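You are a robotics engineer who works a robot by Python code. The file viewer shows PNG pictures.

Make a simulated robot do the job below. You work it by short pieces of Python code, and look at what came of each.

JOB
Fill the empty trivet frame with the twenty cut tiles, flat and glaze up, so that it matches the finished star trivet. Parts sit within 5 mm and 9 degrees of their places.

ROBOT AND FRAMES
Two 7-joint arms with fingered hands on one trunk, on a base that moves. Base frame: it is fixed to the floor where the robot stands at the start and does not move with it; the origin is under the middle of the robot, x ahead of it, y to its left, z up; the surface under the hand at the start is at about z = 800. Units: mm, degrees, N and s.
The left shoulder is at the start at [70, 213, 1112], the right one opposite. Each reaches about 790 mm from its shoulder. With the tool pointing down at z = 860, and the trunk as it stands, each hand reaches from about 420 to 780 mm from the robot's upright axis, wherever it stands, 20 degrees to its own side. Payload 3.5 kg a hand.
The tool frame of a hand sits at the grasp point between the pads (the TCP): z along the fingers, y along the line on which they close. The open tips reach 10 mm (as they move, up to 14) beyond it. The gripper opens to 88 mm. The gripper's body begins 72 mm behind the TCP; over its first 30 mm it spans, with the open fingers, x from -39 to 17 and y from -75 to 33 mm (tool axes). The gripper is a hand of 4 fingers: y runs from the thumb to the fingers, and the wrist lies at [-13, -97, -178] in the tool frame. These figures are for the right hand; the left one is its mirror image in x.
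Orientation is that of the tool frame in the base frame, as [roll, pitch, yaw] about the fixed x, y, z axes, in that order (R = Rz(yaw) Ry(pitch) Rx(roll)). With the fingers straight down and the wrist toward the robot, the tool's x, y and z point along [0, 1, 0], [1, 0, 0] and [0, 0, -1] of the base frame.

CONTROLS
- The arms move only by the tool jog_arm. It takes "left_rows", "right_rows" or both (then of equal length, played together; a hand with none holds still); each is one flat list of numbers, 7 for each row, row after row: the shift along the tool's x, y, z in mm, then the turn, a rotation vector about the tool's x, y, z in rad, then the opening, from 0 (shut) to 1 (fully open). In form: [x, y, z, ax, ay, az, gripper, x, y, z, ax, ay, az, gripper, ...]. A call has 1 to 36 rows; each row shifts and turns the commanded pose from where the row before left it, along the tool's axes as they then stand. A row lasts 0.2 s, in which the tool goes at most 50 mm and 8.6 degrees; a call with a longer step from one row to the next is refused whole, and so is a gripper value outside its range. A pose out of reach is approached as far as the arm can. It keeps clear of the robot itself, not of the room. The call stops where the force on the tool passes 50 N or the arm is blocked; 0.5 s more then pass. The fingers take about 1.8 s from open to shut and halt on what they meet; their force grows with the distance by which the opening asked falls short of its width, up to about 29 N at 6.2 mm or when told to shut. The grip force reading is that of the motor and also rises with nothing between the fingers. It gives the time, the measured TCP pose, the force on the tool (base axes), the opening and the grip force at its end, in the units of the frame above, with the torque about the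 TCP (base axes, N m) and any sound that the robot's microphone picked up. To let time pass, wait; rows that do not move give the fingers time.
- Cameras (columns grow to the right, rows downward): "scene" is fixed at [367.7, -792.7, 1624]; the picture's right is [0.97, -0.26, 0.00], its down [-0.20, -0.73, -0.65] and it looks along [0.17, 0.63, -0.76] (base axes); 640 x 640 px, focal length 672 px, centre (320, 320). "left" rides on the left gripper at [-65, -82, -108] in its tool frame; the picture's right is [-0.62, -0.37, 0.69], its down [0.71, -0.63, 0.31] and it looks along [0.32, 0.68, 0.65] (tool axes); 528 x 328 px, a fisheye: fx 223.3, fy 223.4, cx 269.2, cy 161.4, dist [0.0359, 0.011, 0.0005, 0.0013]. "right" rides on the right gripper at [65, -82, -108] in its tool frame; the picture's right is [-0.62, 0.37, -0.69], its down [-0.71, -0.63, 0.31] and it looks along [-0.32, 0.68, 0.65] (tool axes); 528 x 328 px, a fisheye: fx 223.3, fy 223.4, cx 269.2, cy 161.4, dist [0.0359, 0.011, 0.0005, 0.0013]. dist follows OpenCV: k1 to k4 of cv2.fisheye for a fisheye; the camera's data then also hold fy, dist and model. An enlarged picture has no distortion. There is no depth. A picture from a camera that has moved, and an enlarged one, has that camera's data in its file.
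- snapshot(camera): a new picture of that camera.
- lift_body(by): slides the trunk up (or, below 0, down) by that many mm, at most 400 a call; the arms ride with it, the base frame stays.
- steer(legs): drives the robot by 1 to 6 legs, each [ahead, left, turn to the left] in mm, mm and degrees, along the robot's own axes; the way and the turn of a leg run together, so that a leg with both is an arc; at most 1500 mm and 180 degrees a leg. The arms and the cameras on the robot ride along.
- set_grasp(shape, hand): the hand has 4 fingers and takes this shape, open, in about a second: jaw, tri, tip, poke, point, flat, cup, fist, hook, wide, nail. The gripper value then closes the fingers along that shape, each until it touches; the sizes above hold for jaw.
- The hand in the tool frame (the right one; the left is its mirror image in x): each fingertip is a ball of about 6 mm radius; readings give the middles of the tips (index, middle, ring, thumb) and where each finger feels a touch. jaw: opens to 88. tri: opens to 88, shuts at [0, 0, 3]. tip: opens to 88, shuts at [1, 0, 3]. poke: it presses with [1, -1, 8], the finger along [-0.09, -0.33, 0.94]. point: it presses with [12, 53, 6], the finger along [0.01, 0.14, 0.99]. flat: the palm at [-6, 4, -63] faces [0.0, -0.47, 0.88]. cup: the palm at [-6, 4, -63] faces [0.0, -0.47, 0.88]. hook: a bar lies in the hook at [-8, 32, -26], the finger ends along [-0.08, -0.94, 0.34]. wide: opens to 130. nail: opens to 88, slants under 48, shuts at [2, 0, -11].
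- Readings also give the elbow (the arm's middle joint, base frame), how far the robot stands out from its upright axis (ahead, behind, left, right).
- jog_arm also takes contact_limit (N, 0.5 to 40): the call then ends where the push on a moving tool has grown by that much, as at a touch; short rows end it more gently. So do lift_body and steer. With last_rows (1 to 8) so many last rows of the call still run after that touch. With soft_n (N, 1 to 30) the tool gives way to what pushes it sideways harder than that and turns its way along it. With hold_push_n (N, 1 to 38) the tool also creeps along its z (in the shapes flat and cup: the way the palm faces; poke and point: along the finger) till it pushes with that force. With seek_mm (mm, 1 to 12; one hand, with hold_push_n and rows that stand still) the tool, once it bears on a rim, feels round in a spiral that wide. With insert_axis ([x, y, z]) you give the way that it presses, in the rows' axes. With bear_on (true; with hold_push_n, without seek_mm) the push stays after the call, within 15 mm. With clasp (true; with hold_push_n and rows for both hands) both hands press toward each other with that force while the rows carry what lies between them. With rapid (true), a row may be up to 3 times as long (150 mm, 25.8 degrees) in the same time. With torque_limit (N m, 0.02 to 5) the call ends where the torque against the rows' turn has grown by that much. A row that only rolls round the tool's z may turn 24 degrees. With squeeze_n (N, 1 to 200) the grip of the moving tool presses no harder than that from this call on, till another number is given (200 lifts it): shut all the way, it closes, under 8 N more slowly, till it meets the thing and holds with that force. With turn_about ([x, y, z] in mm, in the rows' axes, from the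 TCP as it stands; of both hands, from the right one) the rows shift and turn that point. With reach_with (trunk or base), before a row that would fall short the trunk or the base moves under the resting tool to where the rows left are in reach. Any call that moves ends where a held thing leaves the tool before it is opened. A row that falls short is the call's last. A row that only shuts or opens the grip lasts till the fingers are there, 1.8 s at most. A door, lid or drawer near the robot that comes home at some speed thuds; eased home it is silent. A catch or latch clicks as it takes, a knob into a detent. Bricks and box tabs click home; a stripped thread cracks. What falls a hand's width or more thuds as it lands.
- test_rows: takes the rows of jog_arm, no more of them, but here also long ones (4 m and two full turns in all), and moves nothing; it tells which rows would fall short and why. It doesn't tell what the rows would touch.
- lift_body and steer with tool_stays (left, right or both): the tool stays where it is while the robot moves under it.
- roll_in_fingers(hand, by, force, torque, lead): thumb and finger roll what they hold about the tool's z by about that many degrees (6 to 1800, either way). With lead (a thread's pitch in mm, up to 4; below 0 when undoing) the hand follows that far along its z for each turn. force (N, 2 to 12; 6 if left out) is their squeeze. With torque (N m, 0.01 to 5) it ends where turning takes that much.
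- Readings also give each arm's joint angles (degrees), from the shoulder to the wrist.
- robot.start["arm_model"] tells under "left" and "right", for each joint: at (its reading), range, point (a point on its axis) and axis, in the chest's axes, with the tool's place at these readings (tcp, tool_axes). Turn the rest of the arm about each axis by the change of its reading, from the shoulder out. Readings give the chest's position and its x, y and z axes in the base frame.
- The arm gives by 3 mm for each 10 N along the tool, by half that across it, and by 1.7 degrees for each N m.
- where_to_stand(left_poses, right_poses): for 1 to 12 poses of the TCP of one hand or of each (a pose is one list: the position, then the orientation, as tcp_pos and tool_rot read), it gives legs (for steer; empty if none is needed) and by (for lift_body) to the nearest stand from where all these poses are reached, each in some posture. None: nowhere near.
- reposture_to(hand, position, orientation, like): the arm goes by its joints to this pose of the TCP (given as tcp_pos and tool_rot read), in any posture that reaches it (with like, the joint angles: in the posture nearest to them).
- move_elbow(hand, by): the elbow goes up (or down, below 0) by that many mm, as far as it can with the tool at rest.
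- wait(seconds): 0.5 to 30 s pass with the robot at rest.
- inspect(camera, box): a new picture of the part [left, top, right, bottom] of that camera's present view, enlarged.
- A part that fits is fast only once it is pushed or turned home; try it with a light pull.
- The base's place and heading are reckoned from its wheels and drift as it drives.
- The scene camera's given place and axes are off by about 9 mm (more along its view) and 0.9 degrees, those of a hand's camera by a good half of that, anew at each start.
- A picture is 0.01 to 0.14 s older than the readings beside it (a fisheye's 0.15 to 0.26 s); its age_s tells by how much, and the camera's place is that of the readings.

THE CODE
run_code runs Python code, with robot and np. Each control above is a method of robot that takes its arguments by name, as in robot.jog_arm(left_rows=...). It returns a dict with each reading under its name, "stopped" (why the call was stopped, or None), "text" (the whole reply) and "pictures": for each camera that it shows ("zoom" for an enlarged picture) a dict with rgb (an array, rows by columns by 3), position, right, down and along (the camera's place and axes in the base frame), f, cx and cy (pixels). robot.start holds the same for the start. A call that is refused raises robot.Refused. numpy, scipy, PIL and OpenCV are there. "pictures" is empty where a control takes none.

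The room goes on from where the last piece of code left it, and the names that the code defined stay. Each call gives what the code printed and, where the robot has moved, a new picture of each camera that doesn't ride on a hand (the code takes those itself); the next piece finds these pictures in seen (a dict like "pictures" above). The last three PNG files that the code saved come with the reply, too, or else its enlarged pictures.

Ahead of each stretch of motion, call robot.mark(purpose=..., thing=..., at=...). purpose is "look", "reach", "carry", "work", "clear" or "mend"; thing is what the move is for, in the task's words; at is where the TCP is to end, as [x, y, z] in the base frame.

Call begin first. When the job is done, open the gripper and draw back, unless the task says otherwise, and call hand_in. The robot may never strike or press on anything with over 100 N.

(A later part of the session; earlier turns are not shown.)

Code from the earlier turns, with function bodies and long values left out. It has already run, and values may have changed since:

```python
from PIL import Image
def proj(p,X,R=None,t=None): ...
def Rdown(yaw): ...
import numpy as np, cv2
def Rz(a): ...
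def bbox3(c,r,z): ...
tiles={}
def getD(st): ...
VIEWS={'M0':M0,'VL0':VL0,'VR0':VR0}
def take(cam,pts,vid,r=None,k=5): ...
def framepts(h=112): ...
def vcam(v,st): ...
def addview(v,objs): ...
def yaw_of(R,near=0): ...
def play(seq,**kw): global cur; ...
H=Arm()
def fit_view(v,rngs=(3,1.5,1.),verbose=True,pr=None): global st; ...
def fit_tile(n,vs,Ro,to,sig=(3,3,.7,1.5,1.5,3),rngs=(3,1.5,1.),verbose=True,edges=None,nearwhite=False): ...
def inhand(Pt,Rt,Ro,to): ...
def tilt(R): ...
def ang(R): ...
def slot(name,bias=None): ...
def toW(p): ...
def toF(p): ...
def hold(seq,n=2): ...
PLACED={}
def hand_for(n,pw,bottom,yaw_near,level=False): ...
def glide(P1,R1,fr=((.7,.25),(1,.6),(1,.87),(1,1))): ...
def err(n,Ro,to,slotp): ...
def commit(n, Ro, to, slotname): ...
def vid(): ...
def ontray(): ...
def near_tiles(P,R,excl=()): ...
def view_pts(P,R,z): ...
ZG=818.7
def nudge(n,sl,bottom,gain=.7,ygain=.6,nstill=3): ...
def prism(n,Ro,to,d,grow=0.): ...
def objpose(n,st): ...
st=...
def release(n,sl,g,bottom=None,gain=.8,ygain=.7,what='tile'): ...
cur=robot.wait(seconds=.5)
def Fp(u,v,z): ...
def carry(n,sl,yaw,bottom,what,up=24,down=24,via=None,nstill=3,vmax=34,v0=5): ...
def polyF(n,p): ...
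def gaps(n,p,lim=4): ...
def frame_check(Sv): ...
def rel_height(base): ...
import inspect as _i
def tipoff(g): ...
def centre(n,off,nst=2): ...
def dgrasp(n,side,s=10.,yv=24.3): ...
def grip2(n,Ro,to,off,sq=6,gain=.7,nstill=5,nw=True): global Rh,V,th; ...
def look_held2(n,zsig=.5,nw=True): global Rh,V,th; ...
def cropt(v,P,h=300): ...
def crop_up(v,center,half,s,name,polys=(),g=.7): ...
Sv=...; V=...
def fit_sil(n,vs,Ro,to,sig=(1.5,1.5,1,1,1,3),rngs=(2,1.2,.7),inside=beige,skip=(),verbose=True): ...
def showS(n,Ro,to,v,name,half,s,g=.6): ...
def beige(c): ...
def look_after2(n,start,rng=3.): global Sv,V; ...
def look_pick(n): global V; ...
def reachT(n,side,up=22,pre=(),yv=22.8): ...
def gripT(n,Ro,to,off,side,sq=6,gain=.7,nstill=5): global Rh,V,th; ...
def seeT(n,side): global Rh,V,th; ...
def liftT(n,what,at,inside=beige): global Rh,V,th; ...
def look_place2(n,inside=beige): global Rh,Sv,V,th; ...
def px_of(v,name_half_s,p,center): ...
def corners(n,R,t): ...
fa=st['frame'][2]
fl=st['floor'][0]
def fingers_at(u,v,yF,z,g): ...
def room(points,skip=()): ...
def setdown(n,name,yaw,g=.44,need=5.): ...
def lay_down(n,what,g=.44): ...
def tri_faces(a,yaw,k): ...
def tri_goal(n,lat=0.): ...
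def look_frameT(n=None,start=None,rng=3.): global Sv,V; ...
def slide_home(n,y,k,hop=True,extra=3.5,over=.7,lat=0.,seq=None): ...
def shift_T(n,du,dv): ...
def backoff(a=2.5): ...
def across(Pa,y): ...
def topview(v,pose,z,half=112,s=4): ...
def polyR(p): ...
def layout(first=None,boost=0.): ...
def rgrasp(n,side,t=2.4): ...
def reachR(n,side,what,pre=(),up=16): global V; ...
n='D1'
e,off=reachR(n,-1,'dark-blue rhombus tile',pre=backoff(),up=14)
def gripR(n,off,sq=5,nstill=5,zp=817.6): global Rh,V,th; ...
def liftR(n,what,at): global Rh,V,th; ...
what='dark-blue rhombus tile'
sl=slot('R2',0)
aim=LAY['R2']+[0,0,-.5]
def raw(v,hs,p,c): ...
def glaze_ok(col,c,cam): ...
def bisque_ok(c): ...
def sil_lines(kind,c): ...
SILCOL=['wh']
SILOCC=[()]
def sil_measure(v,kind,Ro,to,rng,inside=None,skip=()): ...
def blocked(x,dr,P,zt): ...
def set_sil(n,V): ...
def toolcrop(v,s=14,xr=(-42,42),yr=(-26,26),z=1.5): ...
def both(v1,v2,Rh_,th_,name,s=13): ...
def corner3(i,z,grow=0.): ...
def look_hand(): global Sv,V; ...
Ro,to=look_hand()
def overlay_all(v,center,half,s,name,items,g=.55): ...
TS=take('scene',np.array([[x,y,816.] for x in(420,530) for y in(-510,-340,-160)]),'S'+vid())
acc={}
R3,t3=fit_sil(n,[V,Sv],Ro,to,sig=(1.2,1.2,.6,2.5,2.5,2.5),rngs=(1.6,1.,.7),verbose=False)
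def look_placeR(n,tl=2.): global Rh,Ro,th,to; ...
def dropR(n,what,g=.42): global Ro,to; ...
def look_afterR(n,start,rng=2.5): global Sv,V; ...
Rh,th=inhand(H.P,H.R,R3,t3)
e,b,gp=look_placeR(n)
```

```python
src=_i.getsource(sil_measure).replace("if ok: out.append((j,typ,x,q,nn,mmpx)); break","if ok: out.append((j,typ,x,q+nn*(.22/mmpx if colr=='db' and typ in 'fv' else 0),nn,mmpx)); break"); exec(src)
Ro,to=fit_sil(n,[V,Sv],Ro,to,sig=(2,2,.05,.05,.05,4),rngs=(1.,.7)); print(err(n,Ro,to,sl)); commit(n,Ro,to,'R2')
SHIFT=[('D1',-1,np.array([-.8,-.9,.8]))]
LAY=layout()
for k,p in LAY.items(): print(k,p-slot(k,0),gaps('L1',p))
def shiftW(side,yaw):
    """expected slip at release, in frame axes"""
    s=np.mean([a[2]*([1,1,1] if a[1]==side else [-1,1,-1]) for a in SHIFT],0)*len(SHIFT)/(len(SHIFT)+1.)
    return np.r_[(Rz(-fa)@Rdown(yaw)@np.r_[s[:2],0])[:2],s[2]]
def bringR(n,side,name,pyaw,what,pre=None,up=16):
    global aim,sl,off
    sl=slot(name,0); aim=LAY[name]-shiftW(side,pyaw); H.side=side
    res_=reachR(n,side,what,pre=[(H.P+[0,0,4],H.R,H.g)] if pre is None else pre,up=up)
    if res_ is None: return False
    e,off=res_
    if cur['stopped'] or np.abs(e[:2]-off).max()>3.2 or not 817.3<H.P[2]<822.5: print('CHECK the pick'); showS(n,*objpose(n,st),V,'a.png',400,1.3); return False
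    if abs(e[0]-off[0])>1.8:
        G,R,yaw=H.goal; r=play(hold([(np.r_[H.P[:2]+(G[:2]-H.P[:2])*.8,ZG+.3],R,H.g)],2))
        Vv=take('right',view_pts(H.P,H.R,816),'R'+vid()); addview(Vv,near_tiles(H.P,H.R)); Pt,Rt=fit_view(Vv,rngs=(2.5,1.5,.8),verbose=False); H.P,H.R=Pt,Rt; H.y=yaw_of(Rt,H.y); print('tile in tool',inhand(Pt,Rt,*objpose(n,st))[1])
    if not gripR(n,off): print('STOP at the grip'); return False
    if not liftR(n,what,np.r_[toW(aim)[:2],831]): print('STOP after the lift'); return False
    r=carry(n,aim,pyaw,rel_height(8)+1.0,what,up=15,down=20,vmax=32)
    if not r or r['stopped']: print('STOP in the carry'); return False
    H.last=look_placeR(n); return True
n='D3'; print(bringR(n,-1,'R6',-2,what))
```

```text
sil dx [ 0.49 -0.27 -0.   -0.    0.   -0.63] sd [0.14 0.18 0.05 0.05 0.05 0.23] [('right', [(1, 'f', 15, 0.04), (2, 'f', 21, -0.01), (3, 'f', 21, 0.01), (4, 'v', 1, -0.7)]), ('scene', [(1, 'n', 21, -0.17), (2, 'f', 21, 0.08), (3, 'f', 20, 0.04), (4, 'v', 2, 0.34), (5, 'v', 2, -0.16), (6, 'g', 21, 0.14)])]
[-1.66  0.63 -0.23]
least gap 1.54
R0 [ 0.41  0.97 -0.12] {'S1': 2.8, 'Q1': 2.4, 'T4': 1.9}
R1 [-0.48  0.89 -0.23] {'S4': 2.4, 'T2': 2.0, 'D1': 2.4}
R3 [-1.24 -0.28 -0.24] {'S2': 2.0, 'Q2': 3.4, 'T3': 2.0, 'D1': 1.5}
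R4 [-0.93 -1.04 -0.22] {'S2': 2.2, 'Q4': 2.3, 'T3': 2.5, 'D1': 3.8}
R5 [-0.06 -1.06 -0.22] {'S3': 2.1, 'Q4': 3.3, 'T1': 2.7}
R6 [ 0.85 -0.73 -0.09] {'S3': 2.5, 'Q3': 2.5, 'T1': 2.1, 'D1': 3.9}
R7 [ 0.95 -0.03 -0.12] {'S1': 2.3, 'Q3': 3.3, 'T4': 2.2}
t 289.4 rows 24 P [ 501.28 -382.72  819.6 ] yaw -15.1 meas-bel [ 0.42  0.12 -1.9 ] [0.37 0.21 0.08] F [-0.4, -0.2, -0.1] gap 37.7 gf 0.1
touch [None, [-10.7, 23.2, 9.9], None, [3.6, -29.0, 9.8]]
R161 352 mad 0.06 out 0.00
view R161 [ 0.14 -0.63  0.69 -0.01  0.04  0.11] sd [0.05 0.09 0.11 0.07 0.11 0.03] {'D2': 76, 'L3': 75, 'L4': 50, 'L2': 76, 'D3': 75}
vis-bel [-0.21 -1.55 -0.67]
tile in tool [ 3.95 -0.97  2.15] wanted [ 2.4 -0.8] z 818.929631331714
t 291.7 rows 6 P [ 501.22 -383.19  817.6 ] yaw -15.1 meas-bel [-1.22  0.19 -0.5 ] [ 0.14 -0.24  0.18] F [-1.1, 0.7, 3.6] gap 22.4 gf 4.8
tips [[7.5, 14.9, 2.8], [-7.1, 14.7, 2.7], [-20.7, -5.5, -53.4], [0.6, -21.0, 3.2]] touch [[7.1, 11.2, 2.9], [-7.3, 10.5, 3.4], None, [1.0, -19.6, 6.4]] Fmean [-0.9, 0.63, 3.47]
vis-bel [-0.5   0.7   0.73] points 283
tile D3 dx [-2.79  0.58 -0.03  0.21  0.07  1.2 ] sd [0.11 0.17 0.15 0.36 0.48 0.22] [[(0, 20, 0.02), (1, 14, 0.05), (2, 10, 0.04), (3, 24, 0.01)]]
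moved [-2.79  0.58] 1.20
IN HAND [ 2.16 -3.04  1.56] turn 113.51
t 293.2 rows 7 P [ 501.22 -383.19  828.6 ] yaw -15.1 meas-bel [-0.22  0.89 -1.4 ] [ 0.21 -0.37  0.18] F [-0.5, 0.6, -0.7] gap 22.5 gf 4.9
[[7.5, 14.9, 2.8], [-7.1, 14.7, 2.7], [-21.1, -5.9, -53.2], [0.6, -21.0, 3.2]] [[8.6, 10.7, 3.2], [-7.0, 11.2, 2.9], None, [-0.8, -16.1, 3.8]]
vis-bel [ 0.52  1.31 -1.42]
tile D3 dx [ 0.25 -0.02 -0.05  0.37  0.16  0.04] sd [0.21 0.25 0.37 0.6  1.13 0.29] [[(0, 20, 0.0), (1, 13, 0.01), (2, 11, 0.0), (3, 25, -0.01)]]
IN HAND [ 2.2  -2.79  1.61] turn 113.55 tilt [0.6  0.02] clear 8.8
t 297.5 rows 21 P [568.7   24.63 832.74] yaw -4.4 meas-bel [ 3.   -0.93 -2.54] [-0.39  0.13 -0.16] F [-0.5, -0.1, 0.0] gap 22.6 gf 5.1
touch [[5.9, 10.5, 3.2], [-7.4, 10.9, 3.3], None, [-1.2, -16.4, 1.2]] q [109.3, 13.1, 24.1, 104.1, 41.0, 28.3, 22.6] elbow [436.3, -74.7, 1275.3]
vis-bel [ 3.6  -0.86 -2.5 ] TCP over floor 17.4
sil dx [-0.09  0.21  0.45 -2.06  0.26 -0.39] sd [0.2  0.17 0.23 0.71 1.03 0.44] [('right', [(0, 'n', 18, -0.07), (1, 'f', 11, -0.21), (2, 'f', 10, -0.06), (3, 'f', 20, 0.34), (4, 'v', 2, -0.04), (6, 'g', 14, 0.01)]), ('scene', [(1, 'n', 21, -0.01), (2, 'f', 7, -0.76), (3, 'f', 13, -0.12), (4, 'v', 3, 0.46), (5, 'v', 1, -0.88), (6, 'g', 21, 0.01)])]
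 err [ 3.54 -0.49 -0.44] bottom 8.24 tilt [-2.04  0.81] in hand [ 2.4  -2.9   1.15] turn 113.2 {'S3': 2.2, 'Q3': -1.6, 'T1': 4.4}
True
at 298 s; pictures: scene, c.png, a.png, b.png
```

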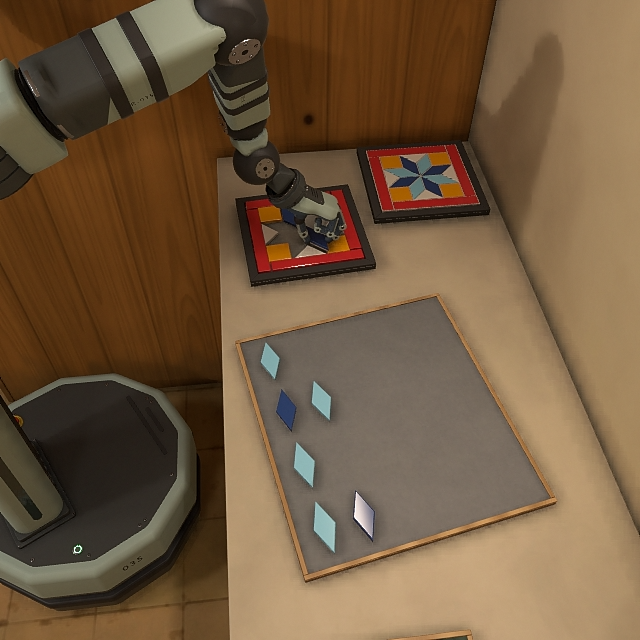

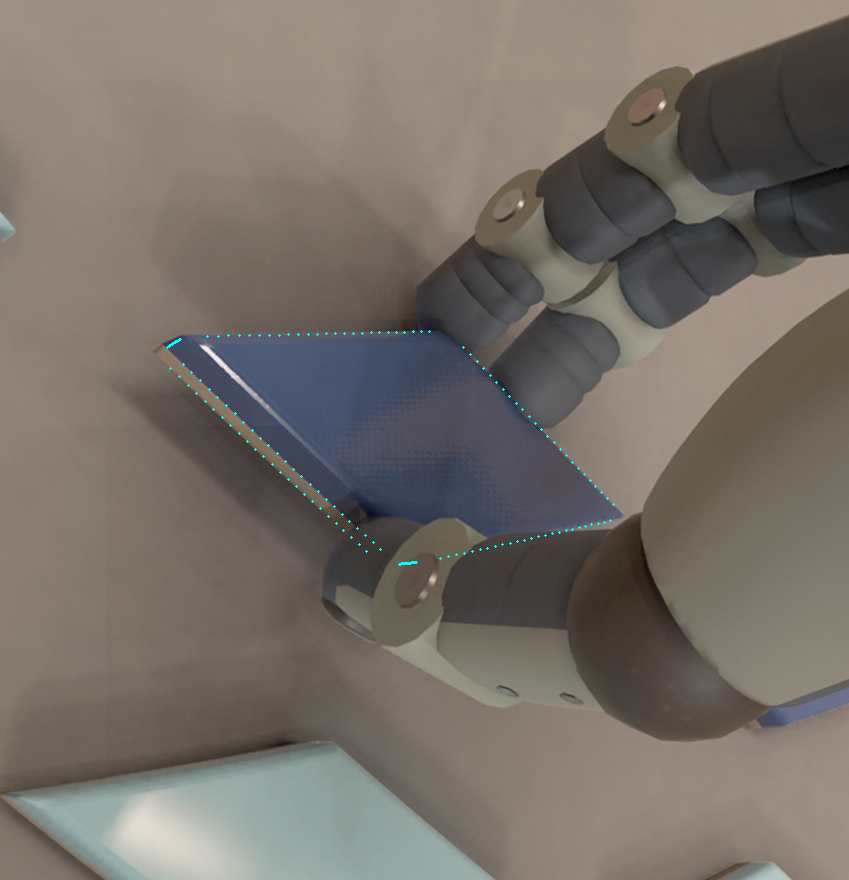

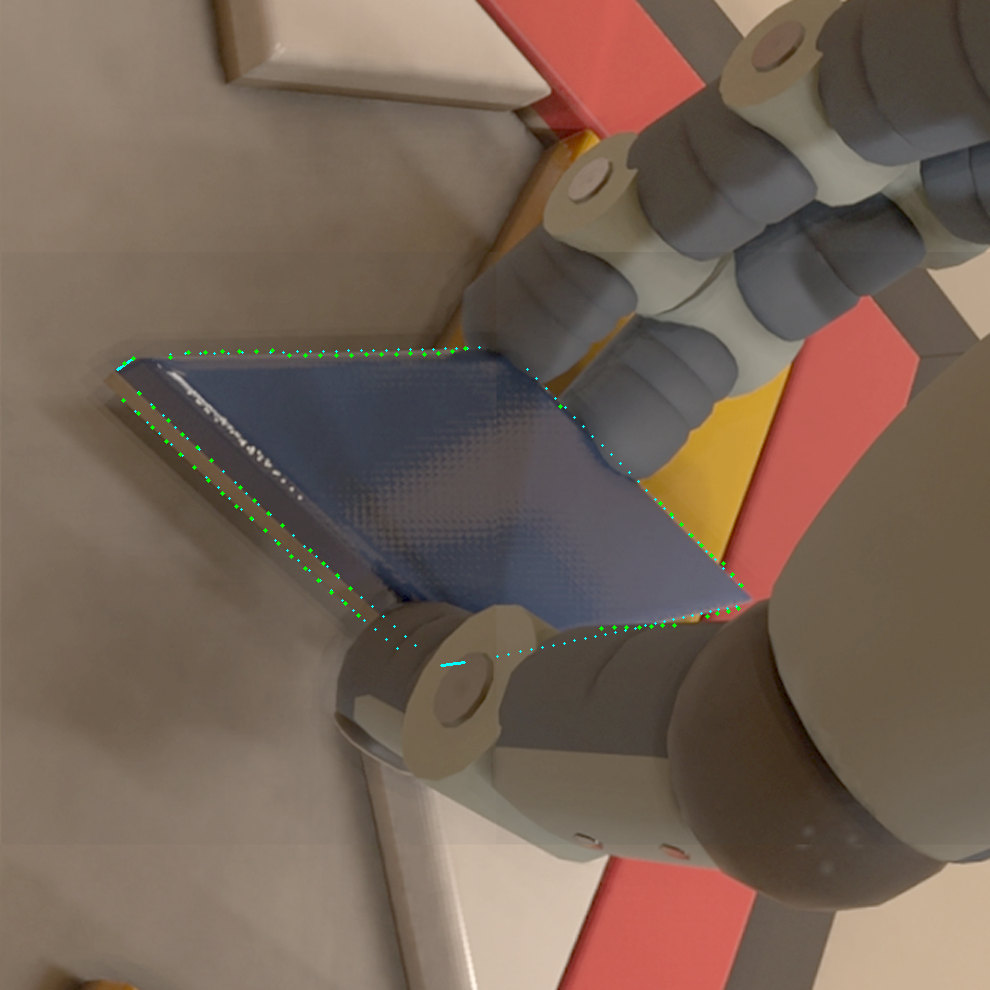

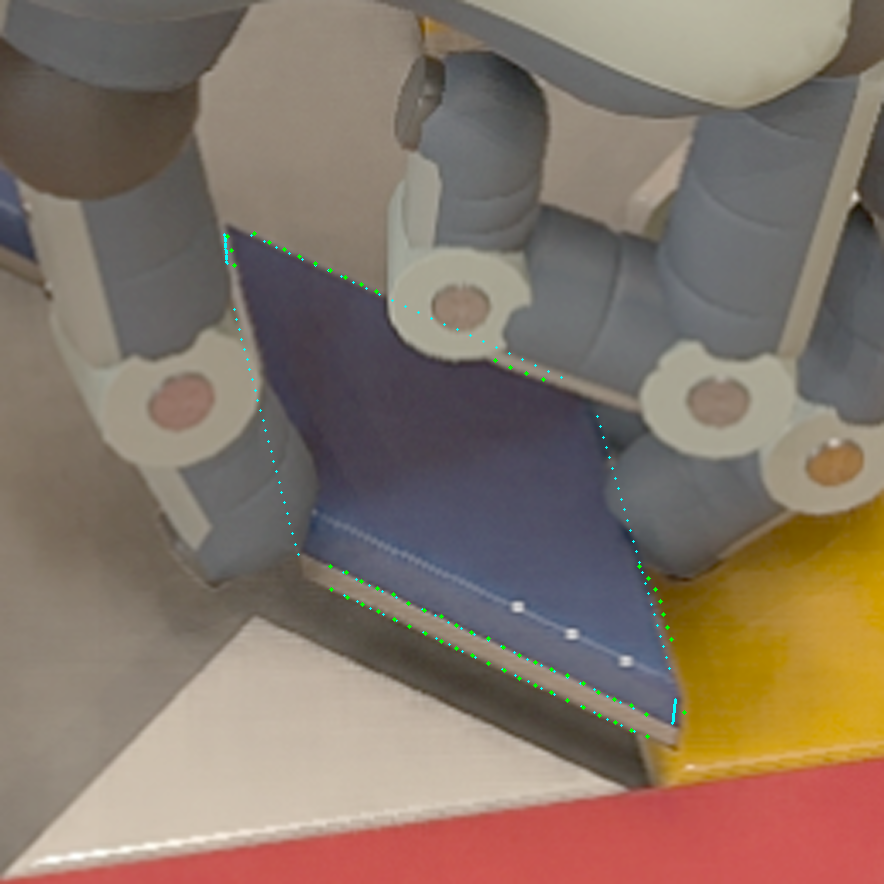

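```python
def good(e,b,gp,lo=1.2): return min(gp.values())>=lo and np.abs(e[:2]).max()<1.1 and abs(e[2])<1.3 and 17.9<H.P[2]-fl<20.2
P1,R1,y1=hand_for(n,toW(aim),9.,H.y); P1[2]=fl+19.0
r=play(hold(glide(H.P+(P1-H.P)*[.85,.85,1],R1,((.35,1),(1,1))),2)); e,b,gp=look_placeR(n); print(good(e,b,gp))
```

```text
t 298.4 rows 4 P [569.33  24.34 831.84] yaw -4.1 meas-bel [-1.13  0.46 -0.84] [ 0.2  -0.01  0.05] F [0.4, 0.2, 0.9] gap 22.6 gf 5.2
vis-bel [-0.6   0.35 -0.36] TCP over floor 18.6
sil dx [-0.11 -0.35  0.13 -0.21  0.36  0.04] sd [0.19 0.16 0.22 0.71 1.05 0.35] [('right', [(0, 'n', 17, -0.04), (1, 'f', 12, -0.04), (2, 'f', 10, -0.09), (3, 'f', 20, 0.03), (4, 'v', 2, -0.52), (6, 'g', 12, 0.0)]), ('scene', [(1, 'n', 21, -0.01), (2, 'f', 7, -0.75), (3, 'f', 11, -0.14), (4, 'v', 3, 0.61), (6, 'g', 21, 0.0)])]
 err [-0.18 -0.12  0.11] bottom 9.62 tilt [-1.72  1.01] in hand [ 2.04 -2.98  1.02] turn 113.2 {'S3': 2.7, 'Q3': 2.2, 'T1': 2.3, 'D1': 4.3}
True
at 298 s; pictures: scene, a.png, b.png
```

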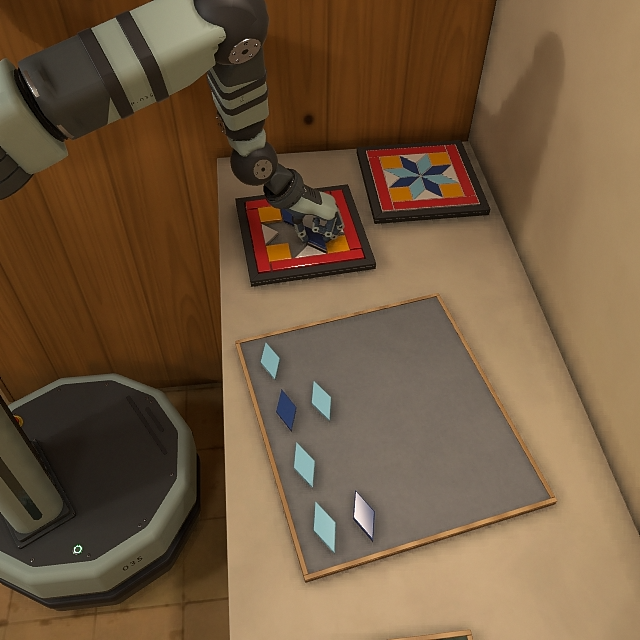

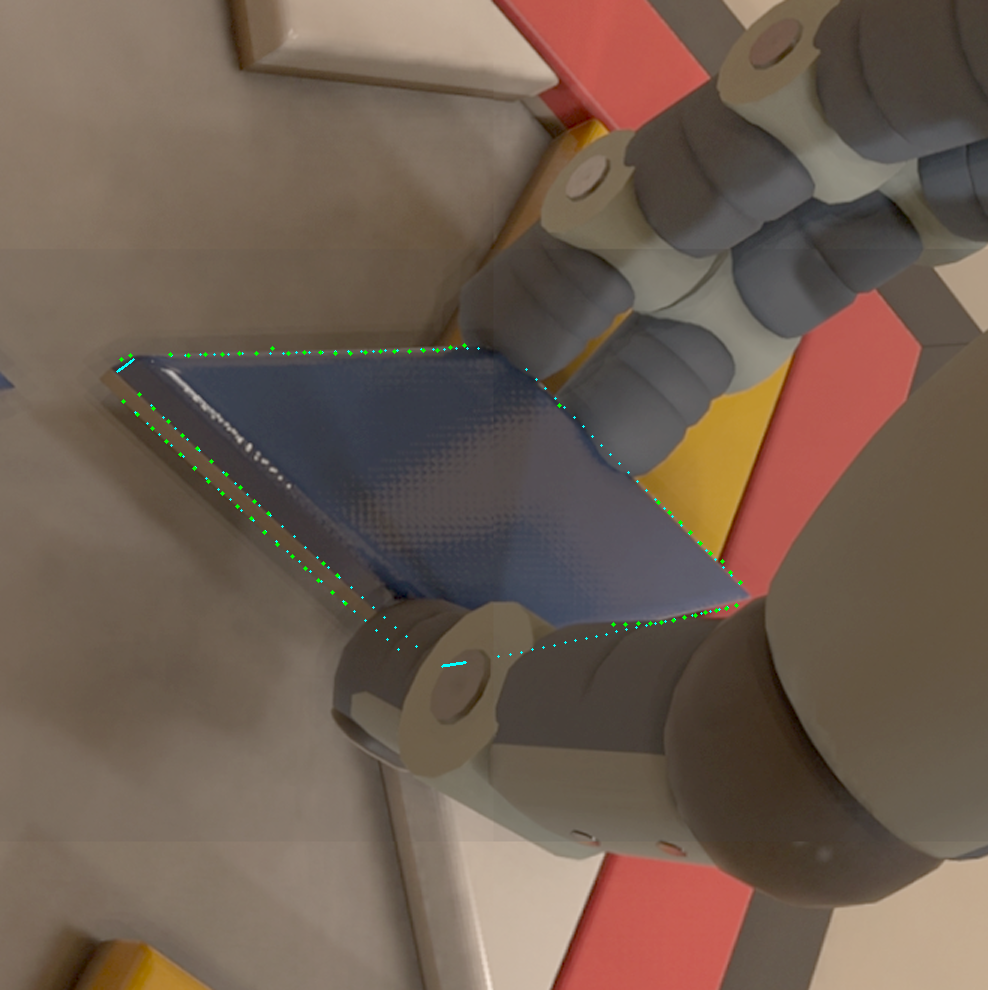

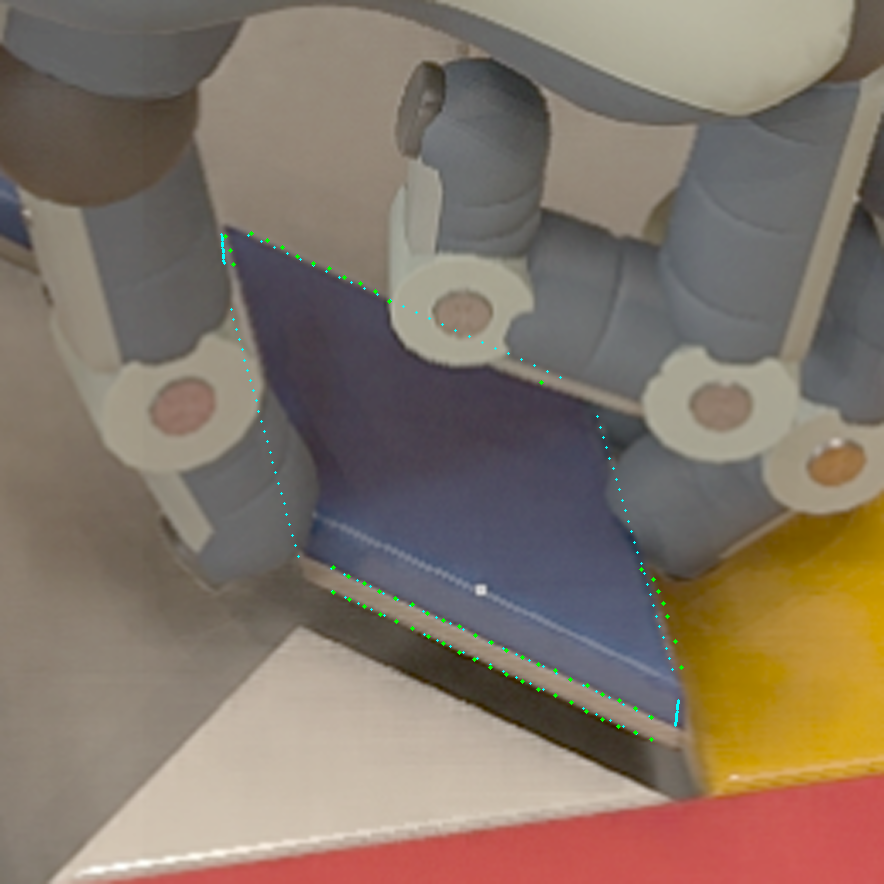

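```python
dropR(n,what,g=.44)
```

```text
t 300.0 rows 2 P [568.73  24.69 831.48] yaw -4.0 meas-bel [-0.63  0.21 -0.58] [ 0.01  0.12 -0.11] F [-0.5, 0.6, 0.2] gap 38.1 gf 0.0
touch None []
hand vis-bel [ 0.05 -0.07 -0.11]
sil dx [-0.53 -0.97  0.01 -0.   -0.   -1.09] sd [0.1  0.22 0.05 0.05 0.05 0.26] [('right', [(0, 'n', 20, -0.11), (1, 'f', 15, -0.36), (2, 'f', 19, -0.22), (3, 'f', 21, 0.07), (4, 'v', 3, -0.52), (6, 'g', 5, -0.16)]), ('scene', [(2, 'f', 18, -0.05), (3, 'f', 19, -0.05), (4, 'v', 3, 0.12)])]
 FLAT fit: err [ 0.63 -1.44 -1.47] gaps {'S3': 1.4, 'Q3': 2.6, 'T1': 0.7, 'D1': 4.6} shift on release [-0.48 -1.   -1.09] hand yaw -4
at 300 s; pictures: scene, a.png, b.png
```

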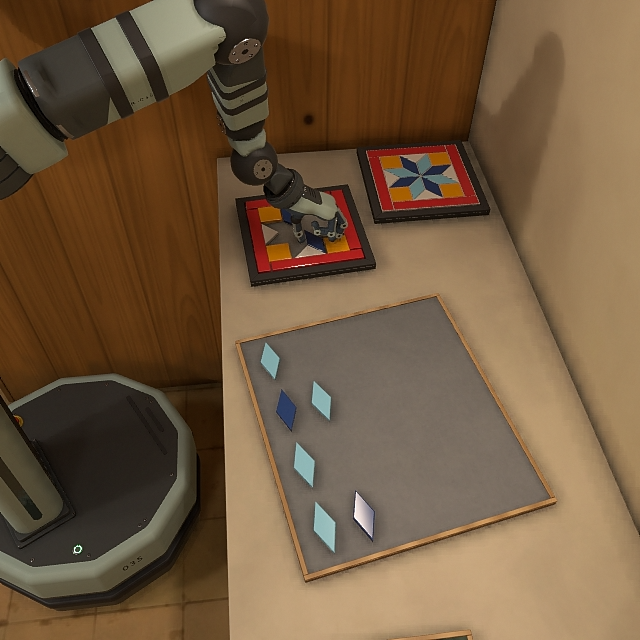

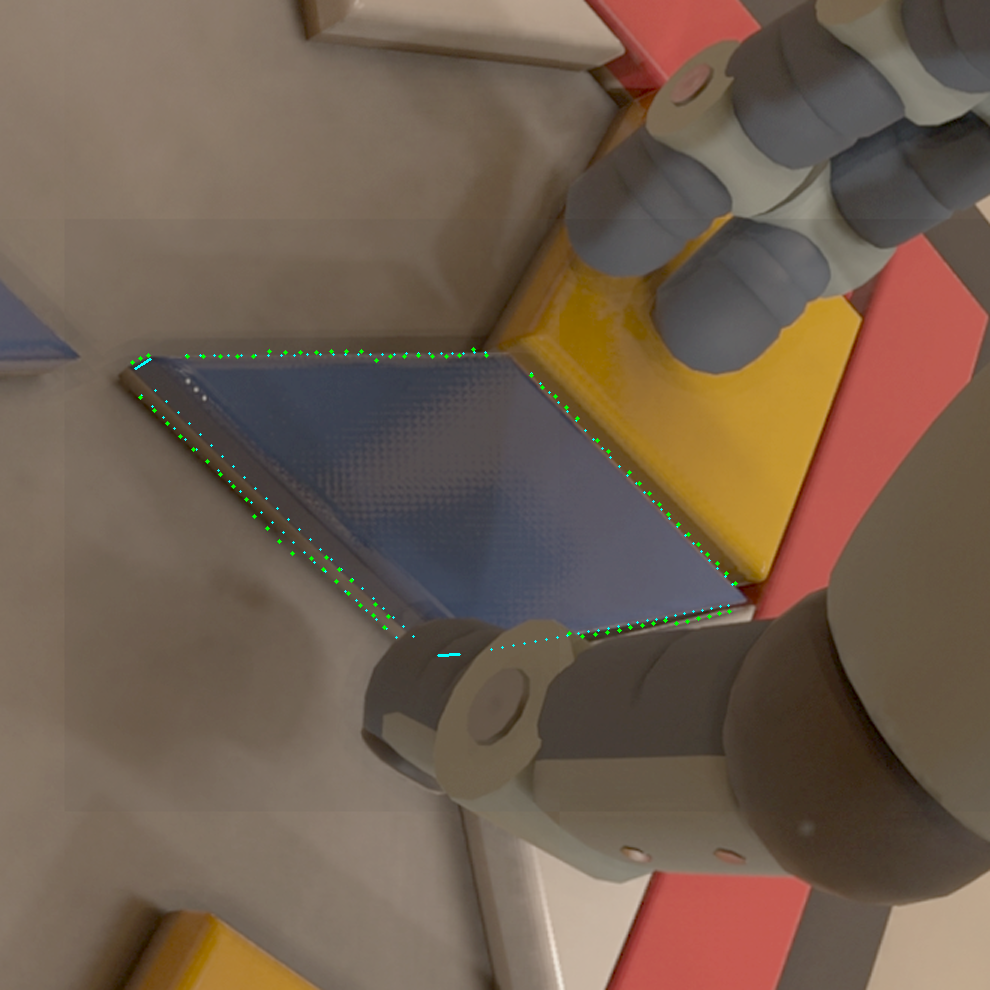

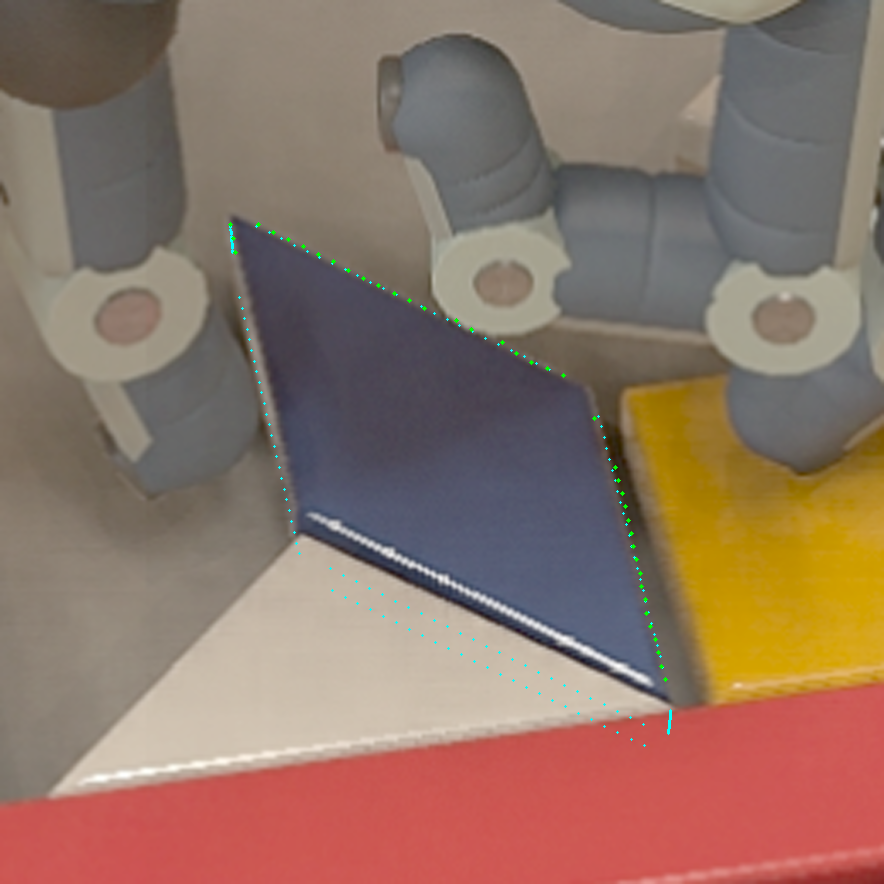

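```python
def done(n,name):
    global LAY
    commit(n,Ro,to,name); s=err(n,Ro,to,H.start); SHIFT.append((n,H.side,np.r_[(H.R.T@Rz(fa)@np.r_[s[:2],0])[:2],s[2]])); print(SHIFT[-1])
    if len(PLACED)<20:
        LAY=layout()
        for k,p in LAY.items(): print(k,p-slot(k,0),gaps('L1' if 'L1' not in PLACED else [m for m in ontray()][0],p))
done('D3','R6')
exec(_i.getsource(bringR).replace("rel_height(8)+1.0","rel_height(8)+1.8"))
n='D2'; print(bringR(n,-1,'R4',87,what))
```

```text
('D3', -1, array([-1.  , -0.46, -1.09]))
least gap 1.53
R0 [ 0.46  1.04 -0.18] {'S1': 2.7, 'Q1': 2.4, 'T4': 1.9}
R1 [-0.45  0.88 -0.21] {'S4': 2.4, 'T2': 2.1, 'D1': 2.4}
R3 [-1.3  -0.21 -0.29] {'S2': 2.0, 'Q2': 3.3, 'T3': 2.0, 'D1': 1.5}
R4 [-0.86 -0.97 -0.3 ] {'S2': 2.2, 'Q4': 2.3, 'T3': 2.5, 'D1': 3.8}
R5 [-0.18 -1.19 -0.83] {'S3': 2.1, 'Q4': 2.8, 'T1': 2.6, 'D3': 2.0}
R7 [ 1.02 -0.36 -0.98] {'S1': 2.5, 'Q3': 2.5, 'T4': 2.3, 'D3': 1.9}
t 304.1 rows 20 P [ 444.24 -295.65  819.6 ] yaw -23.8 meas-bel [-2.24  1.05  3.7 ] [-0.1   0.26 -0.19] F [0.5, -0.6, -0.4] gap 38.2 gf 0.0
touch None
R170 205 mad 0.04 out 0.00
view R170 [ 0.18  0.5  -0.2  -0.05  0.01 -0.01] sd [0.11 0.14 0.19 0.11 0.11 0.07] {'L1': 76, 'D2': 73, 'L2': 56}
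vis-bel [-2.59  1.58  3.11]
tile in tool [2.04 2.22 5.89] wanted [ 2.4 -0.8] z 822.7106844769421
CHECK the pick
False
at 304 s; pictures: scene, a.png
```

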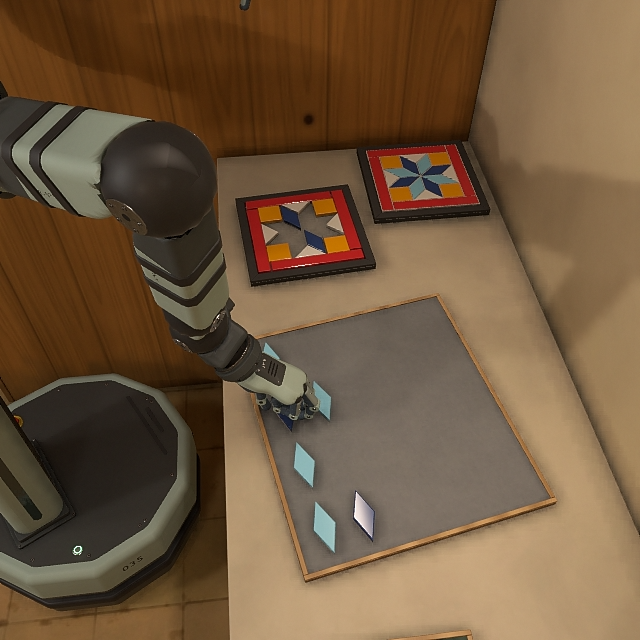

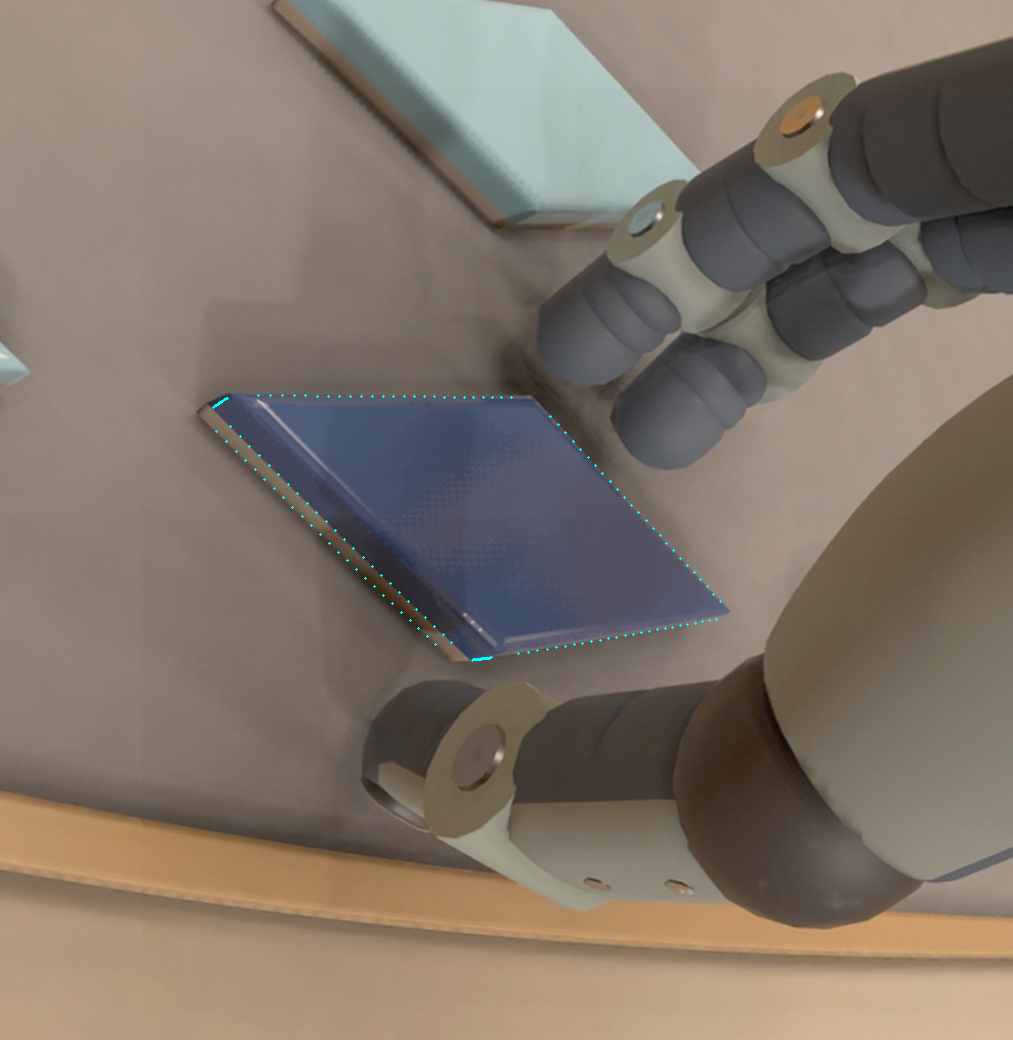

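```python
def scene_check(name='d.png',update=False):
    S_=take('scene',np.vstack([framepts(),framepts(90)+[0,0,14]]),'S'+vid()); S_['objs']=['frame']+list(PLACED); frame_check(S_)
    for m in PLACED:
        k=tiles[m]['kind']
        if k=='S': continue
        if k=='Q':
            d=getD(st); occ=[(prism(q,*objpose(q,st),d),1.) for q in PLACED if q!=m]
            R_,t_=fit_tile(m,[S_],*objpose(m,st),sig=(1,1,.02,.02,.02,1.5),rngs=(1.5,1.,.7),occ=occ,verbose=False)
        else:
            SILCOL[0]=tiles[m]['col']; H.tips=[]; SILOCC[0]=[(polyF(q,st[q]).astype(np.float32),fl+8) for q in PLACED if q!=m]
            R_,t_=fit_sil(m,[S_],*objpose(m,st),sig=(1,1,.02,.02,.02,1.5),rngs=(1.5,1.,.7),verbose=False)
        print(m,PLACED[m],'change',err(m,R_,t_,toF(st[m])),'err',err(m,R_,t_,slot(PLACED[m],0)))
    overlay_all(S_,Fp(0,0,fl+8),290,1.9,name,[m for m in PLACED if tiles[m]['kind']!='S'],g=.7); return S_
S_=scene_check()
def centreR(n):
    G,R,yaw=H.goal; r=play(hold([(np.r_[H.P[:2]+(G[:2]-H.P[:2])*.85,ZG+.5],R,H.g)],2))
    Vv=take('right',view_pts(H.P,H.R,816),'R'+vid()); addview(Vv,near_tiles(H.P,H.R)); Pt,Rt=fit_view(Vv,rngs=(2.5,1.5,.8),verbose=False); H.P,H.R=Pt,Rt; H.y=yaw_of(Rt,H.y)
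    e=inhand(Pt,Rt,*objpose(n,st))[1]; print('tile in tool',e,'z',Pt[2]); return e
def finishR(n,pyaw,what):
    if not gripR(n,off): print('STOP at the grip'); return False
    if not liftR(n,what,np.r_[toW(aim)[:2],831]): print('STOP after the lift'); return False
    r=carry(n,aim,pyaw,rel_height(8)+1.8,what,up=15,down=20,vmax=32)
    if not r or r['stopped']: print('STOP in the carry'); return False
    H.last=look_placeR(n); return True
e=centreR(n)
if np.abs(e[:2]-off).max()<2: print(finishR(n,87,what))
import shutil; Image.open('d.png').save('c.png')
```

```text
frame shift [-0.04 -0.12  0.03] [0.07 0.12 0.06]
Q1 Q0 change [ 0.    0.04 -0.23] err [ 2.45  2.23 -0.4 ]
Q2 Q1 change [ 0.11 -0.04  0.34] err [-2.22  2.    0.12]
Q3 Q3 change [ 0.   -0.    0.04] err [ 2.13 -2.24  0.09]
Q4 Q2 change [ 0.03 -0.06 -0.08] err [-2.27 -2.22  0.01]
T2 T1 change [ 0.12  0.14 -0.1 ] err [-0.22  2.32 -0.25]
no outline seen
T1 T3 change [0. 0. 0.] err [ 0.94 -2.23  0.14]
T4 T0 change [ 0.05  1.1  -0.29] err [ 1.59  1.91 -0.05]
T3 T2 change [ 0.17  0.05 -0.17] err [-2.16 -0.35 -0.18]
D1 R2 change [-0.02  0.31 -0.44] err [-1.68  0.94 -0.67]
D3 R6 change [-0.08  0.52  0.11] err [ 0.56 -0.91 -1.36]
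t 304.9 rows 3 P [ 443.85 -295.41  819.2 ] yaw -23.8 meas-bel [-0.15 -1.09 -1.1 ] [-0.17 -0.14 -0.19] F [-0.3, 0.2, 2.1] gap 38.2 gf 0.0
tile in tool [ 2.65 -1.68  1.28] z 818.1017700793366
t 306.6 rows 6 P [ 444.93 -296.23  817.6 ] yaw -23.8 meas-bel [-0.83 -0.27  0.8 ] [ 0.41 -0.07  0.31] F [0.1, 0.1, 0.7] gap 22.1 gf 4.8
tips [[7.0, 16.1, 4.6], [-6.8, 17.5, 2.8], [-21.1, -6.2, -50.7], [0.2, -19.0, 2.8]] touch [[7.3, 13.5, 4.1], [-7.8, 12.6, 2.3], None, [-0.7, -14.6, 3.1]] Fmean [-0.21, 0.12, 0.96]
vis-bel [0.34 0.22 0.5 ] points 122
tile D2 dx [ 0.46 -0.12 -0.03  0.27  0.07  0.45] sd [0.1  0.19 0.15 0.36 0.48 0.24] [[(0, 19, 0.02), (1, 11, 0.11), (2, 14, 0.04), (3, 23, 0.02)]]
moved [ 0.46 -0.12] 0.45
IN HAND [ 2.39 -1.4   1.34] turn 112.64
t 308.2 rows 7 P [ 444.93 -296.23  828.6 ] yaw -23.8 meas-bel [-1.13 -0.37 -0.2 ] [ 0.41 -0.07  0.31] F [-0.4, -0.2, -0.8] gap 21.7 gf 5.3
[[7.7, 16.1, 4.9], [-6.8, 17.5, 2.8], [-21.1, -3.6, -54.3], [0.2, -19.0, 2.8]] [[7.7, 12.3, 4.5], [-7.5, 12.5, 3.1], None, [0.1, -15.2, 2.5]]
vis-bel [-0.49 -0.25 -0.45]
tile D2 dx [-0.08  0.46 -0.09  0.42  0.39  0.25] sd [0.19 0.27 0.37 0.56 1.15 0.3 ] [[(0, 19, 0.0), (1, 11, 0.03), (2, 14, 0.01), (3, 25, -0.0)]]
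IN HAND [ 2.77 -1.65  1.44] turn 112.89 tilt [0.68 0.45] clear 9.9
t 312.5 rows 21 P [519.01  50.87 833.54] yaw 86.5 meas-bel [-0.41 -1.67 -1.44] [ 0.01  0.1  -0.4 ] F [0.2, -0.4, 0.1] gap 20.4 gf 5.1
touch [[8.7, 12.6, 3.9], [-7.2, 11.9, 2.7], None, [0.3, -14.7, 2.8]] q [111.2, 29.5, 11.8, 100.2, -15.9, -7.5, -85.3] elbow [442.4, -168.1, 1269.8]
vis-bel [ 0.13  0.49 -0.85] TCP over floor 19.9
sil dx [ 0.23 -0.43  0.26 -0.37 -0.38  0.73] sd [0.17 0.24 0.26 1.09 0.72 0.42] [('right', [(0, 'n', 17, -0.06), (1, 'f', 7, 0.07), (2, 'f', 7, -0.04), (3, 'f', 21, -0.03), (4, 'v', 3, -0.7), (6, 'g', 2, -0.06)]), ('scene', [(0, 'n', 16, 0.15), (1, 'n', 18, -0.14), (2, 'f', 7, -0.54), (3, 'f', 21, 0.06), (4, 'v', 2, -0.46), (5, 'v', 2, -0.24), (6, 'g', 13, 0.0), (7, 'g', 6, 0.15)])]
 err [0.33 0.11 0.36] bottom 10.68 tilt [-0.88 -0.06] in hand [ 2.52 -2.06  1.17] turn 113.6 {'S2': 2.1, 'Q4': 2.9, 'T3': 2.0, 'D1': 2.9, 'D3': 4.7}
True
at 313 s; pictures: scene, a.png, b.png, c.png
```

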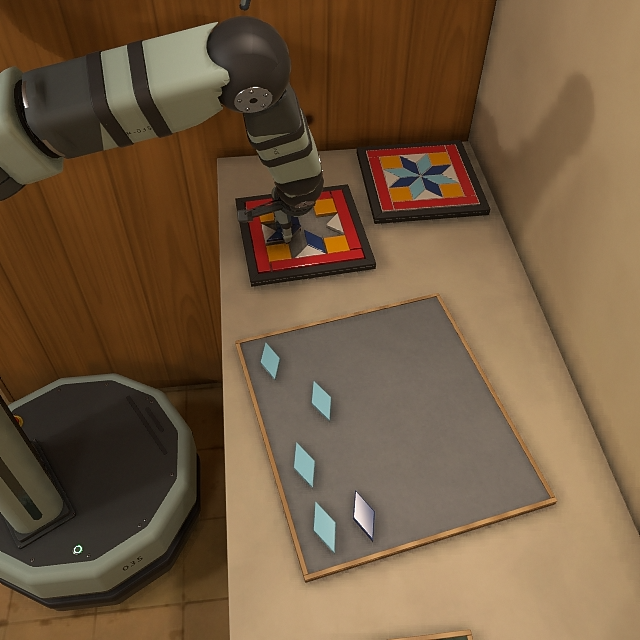

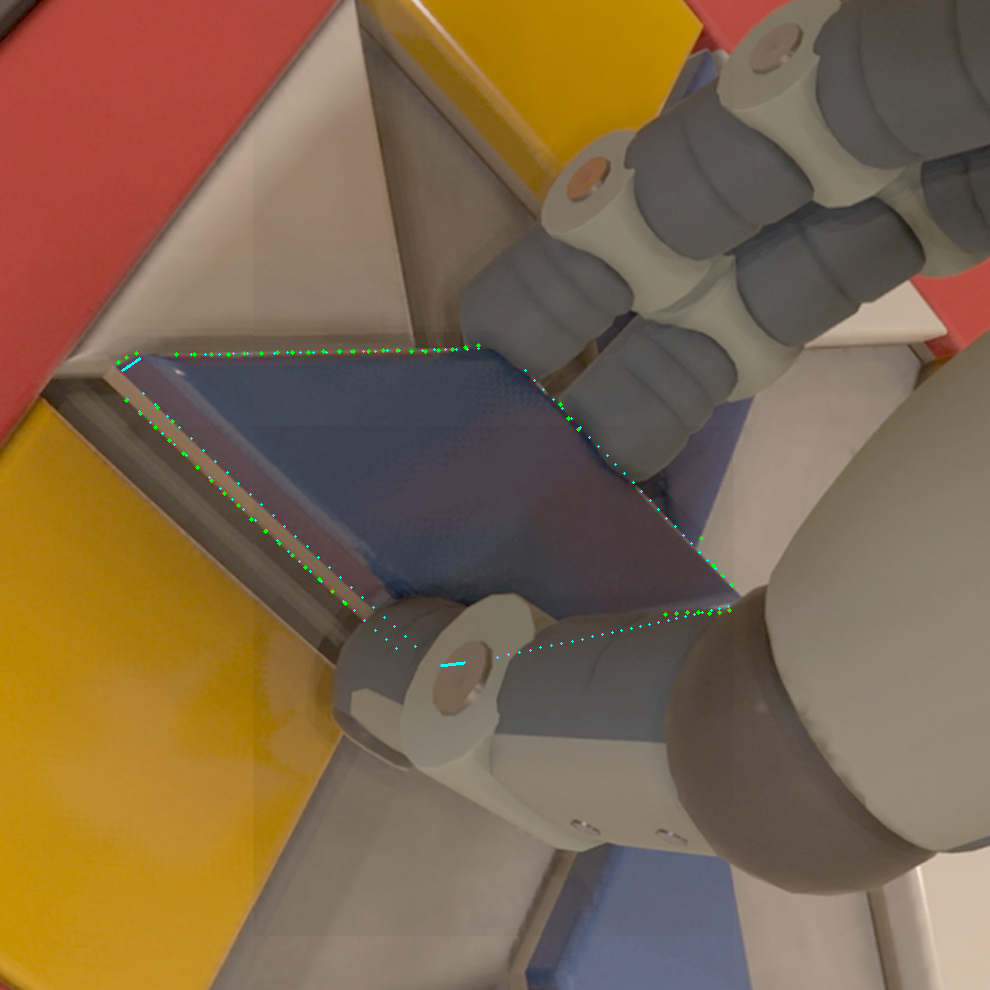

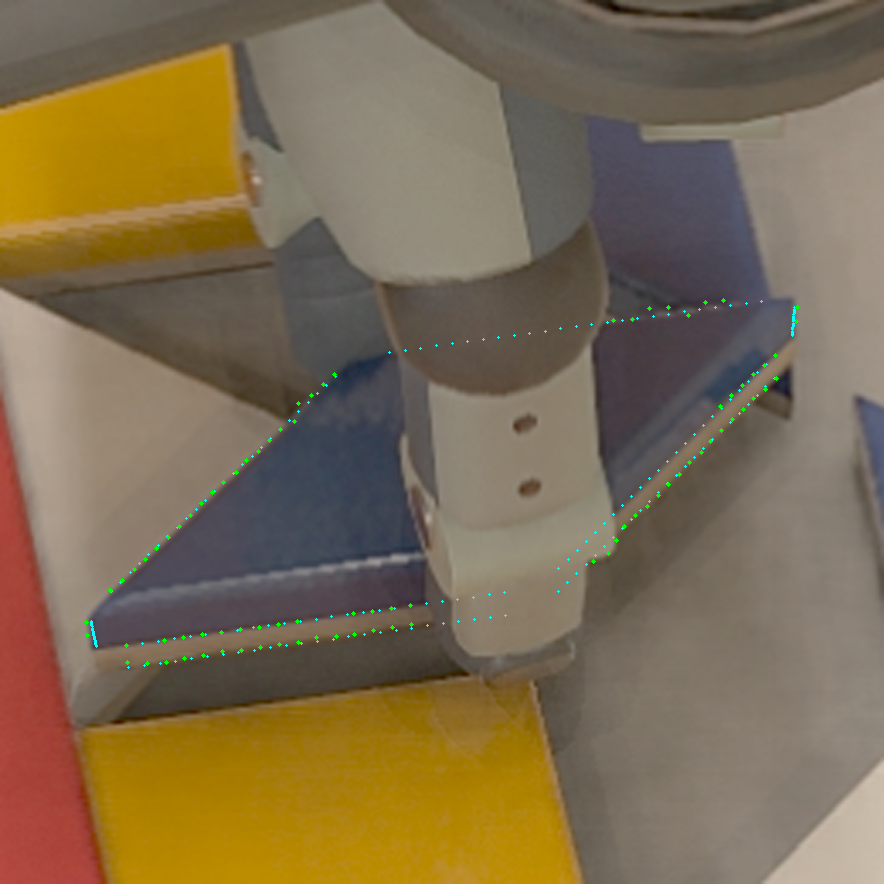

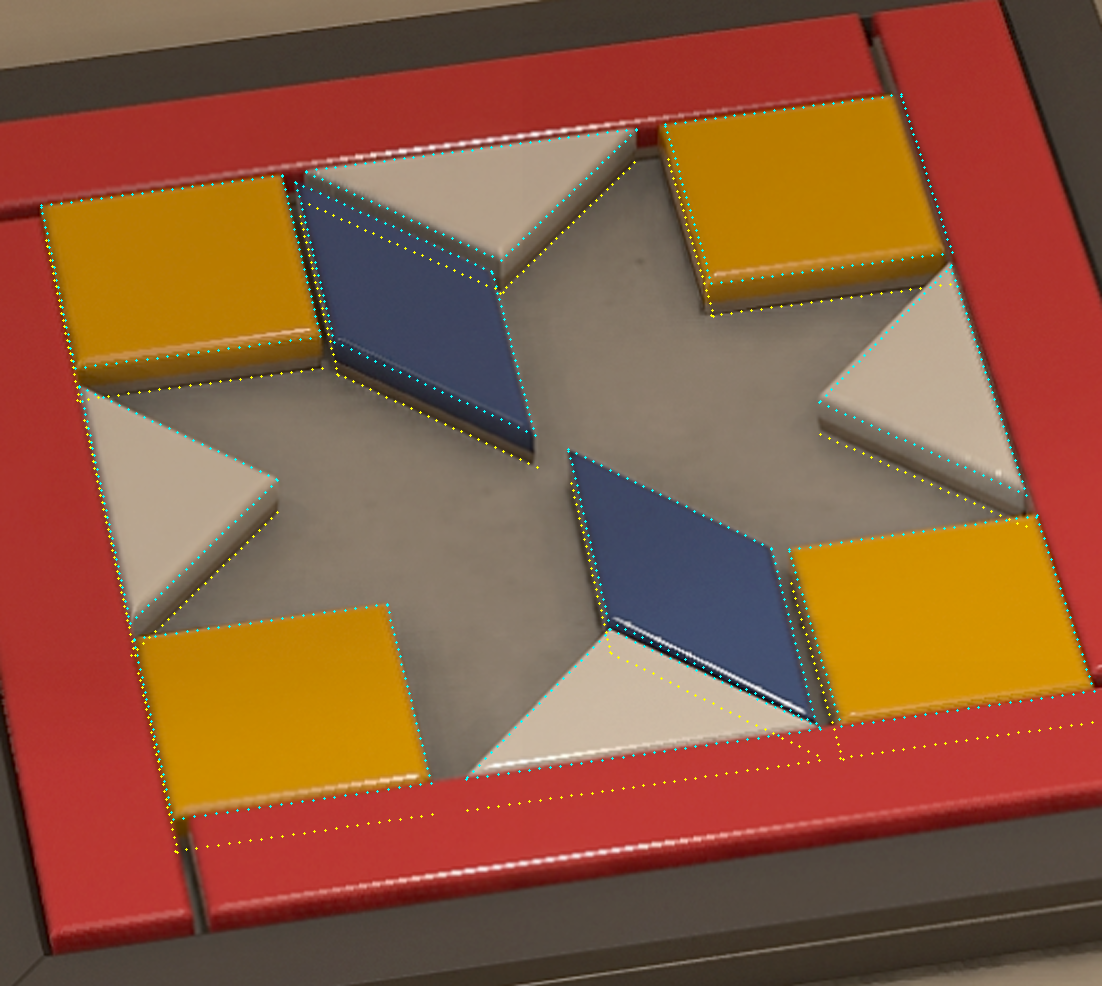

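```python
dropR(n,what,g=.43)
```

```text
t 314.1 rows 2 P [519.13  51.37 832.69] yaw 86.1 meas-bel [-0.13 -2.47 -0.49] [-0.08  0.14  0.47] F [-0.3, 0.0, 0.1] gap 37.4 gf 0.1
touch None []
hand vis-bel [ 0.45 -0.35  0.12]
sil dx [ 1.07 -0.52  0.01  0.   -0.   -3.67] sd [0.19 0.13 0.05 0.05 0.05 0.21] [('right', [(0, 'n', 2, -0.13), (1, 'f', 17, -0.02), (2, 'f', 16, -0.1), (3, 'f', 21, 0.27), (4, 'v', 3, -0.47), (6, 'g', 13, -0.06)]), ('scene', [(1, 'n', 17, -0.15), (2, 'f', 9, -0.53), (3, 'f', 21, -0.07), (4, 'v', 2, -0.49), (5, 'v', 2, -0.31), (7, 'g', 10, 0.15)])]
 FLAT fit: err [-0.03 -0.87 -3.52] gaps {'S2': 2.4, 'Q4': 2.2, 'T3': 1.2, 'D1': 5.4, 'D3': 2.8} shift on release [ 1.1  -0.46 -3.67] hand yaw 87
at 314 s; pictures: scene, a.png, b.png
```

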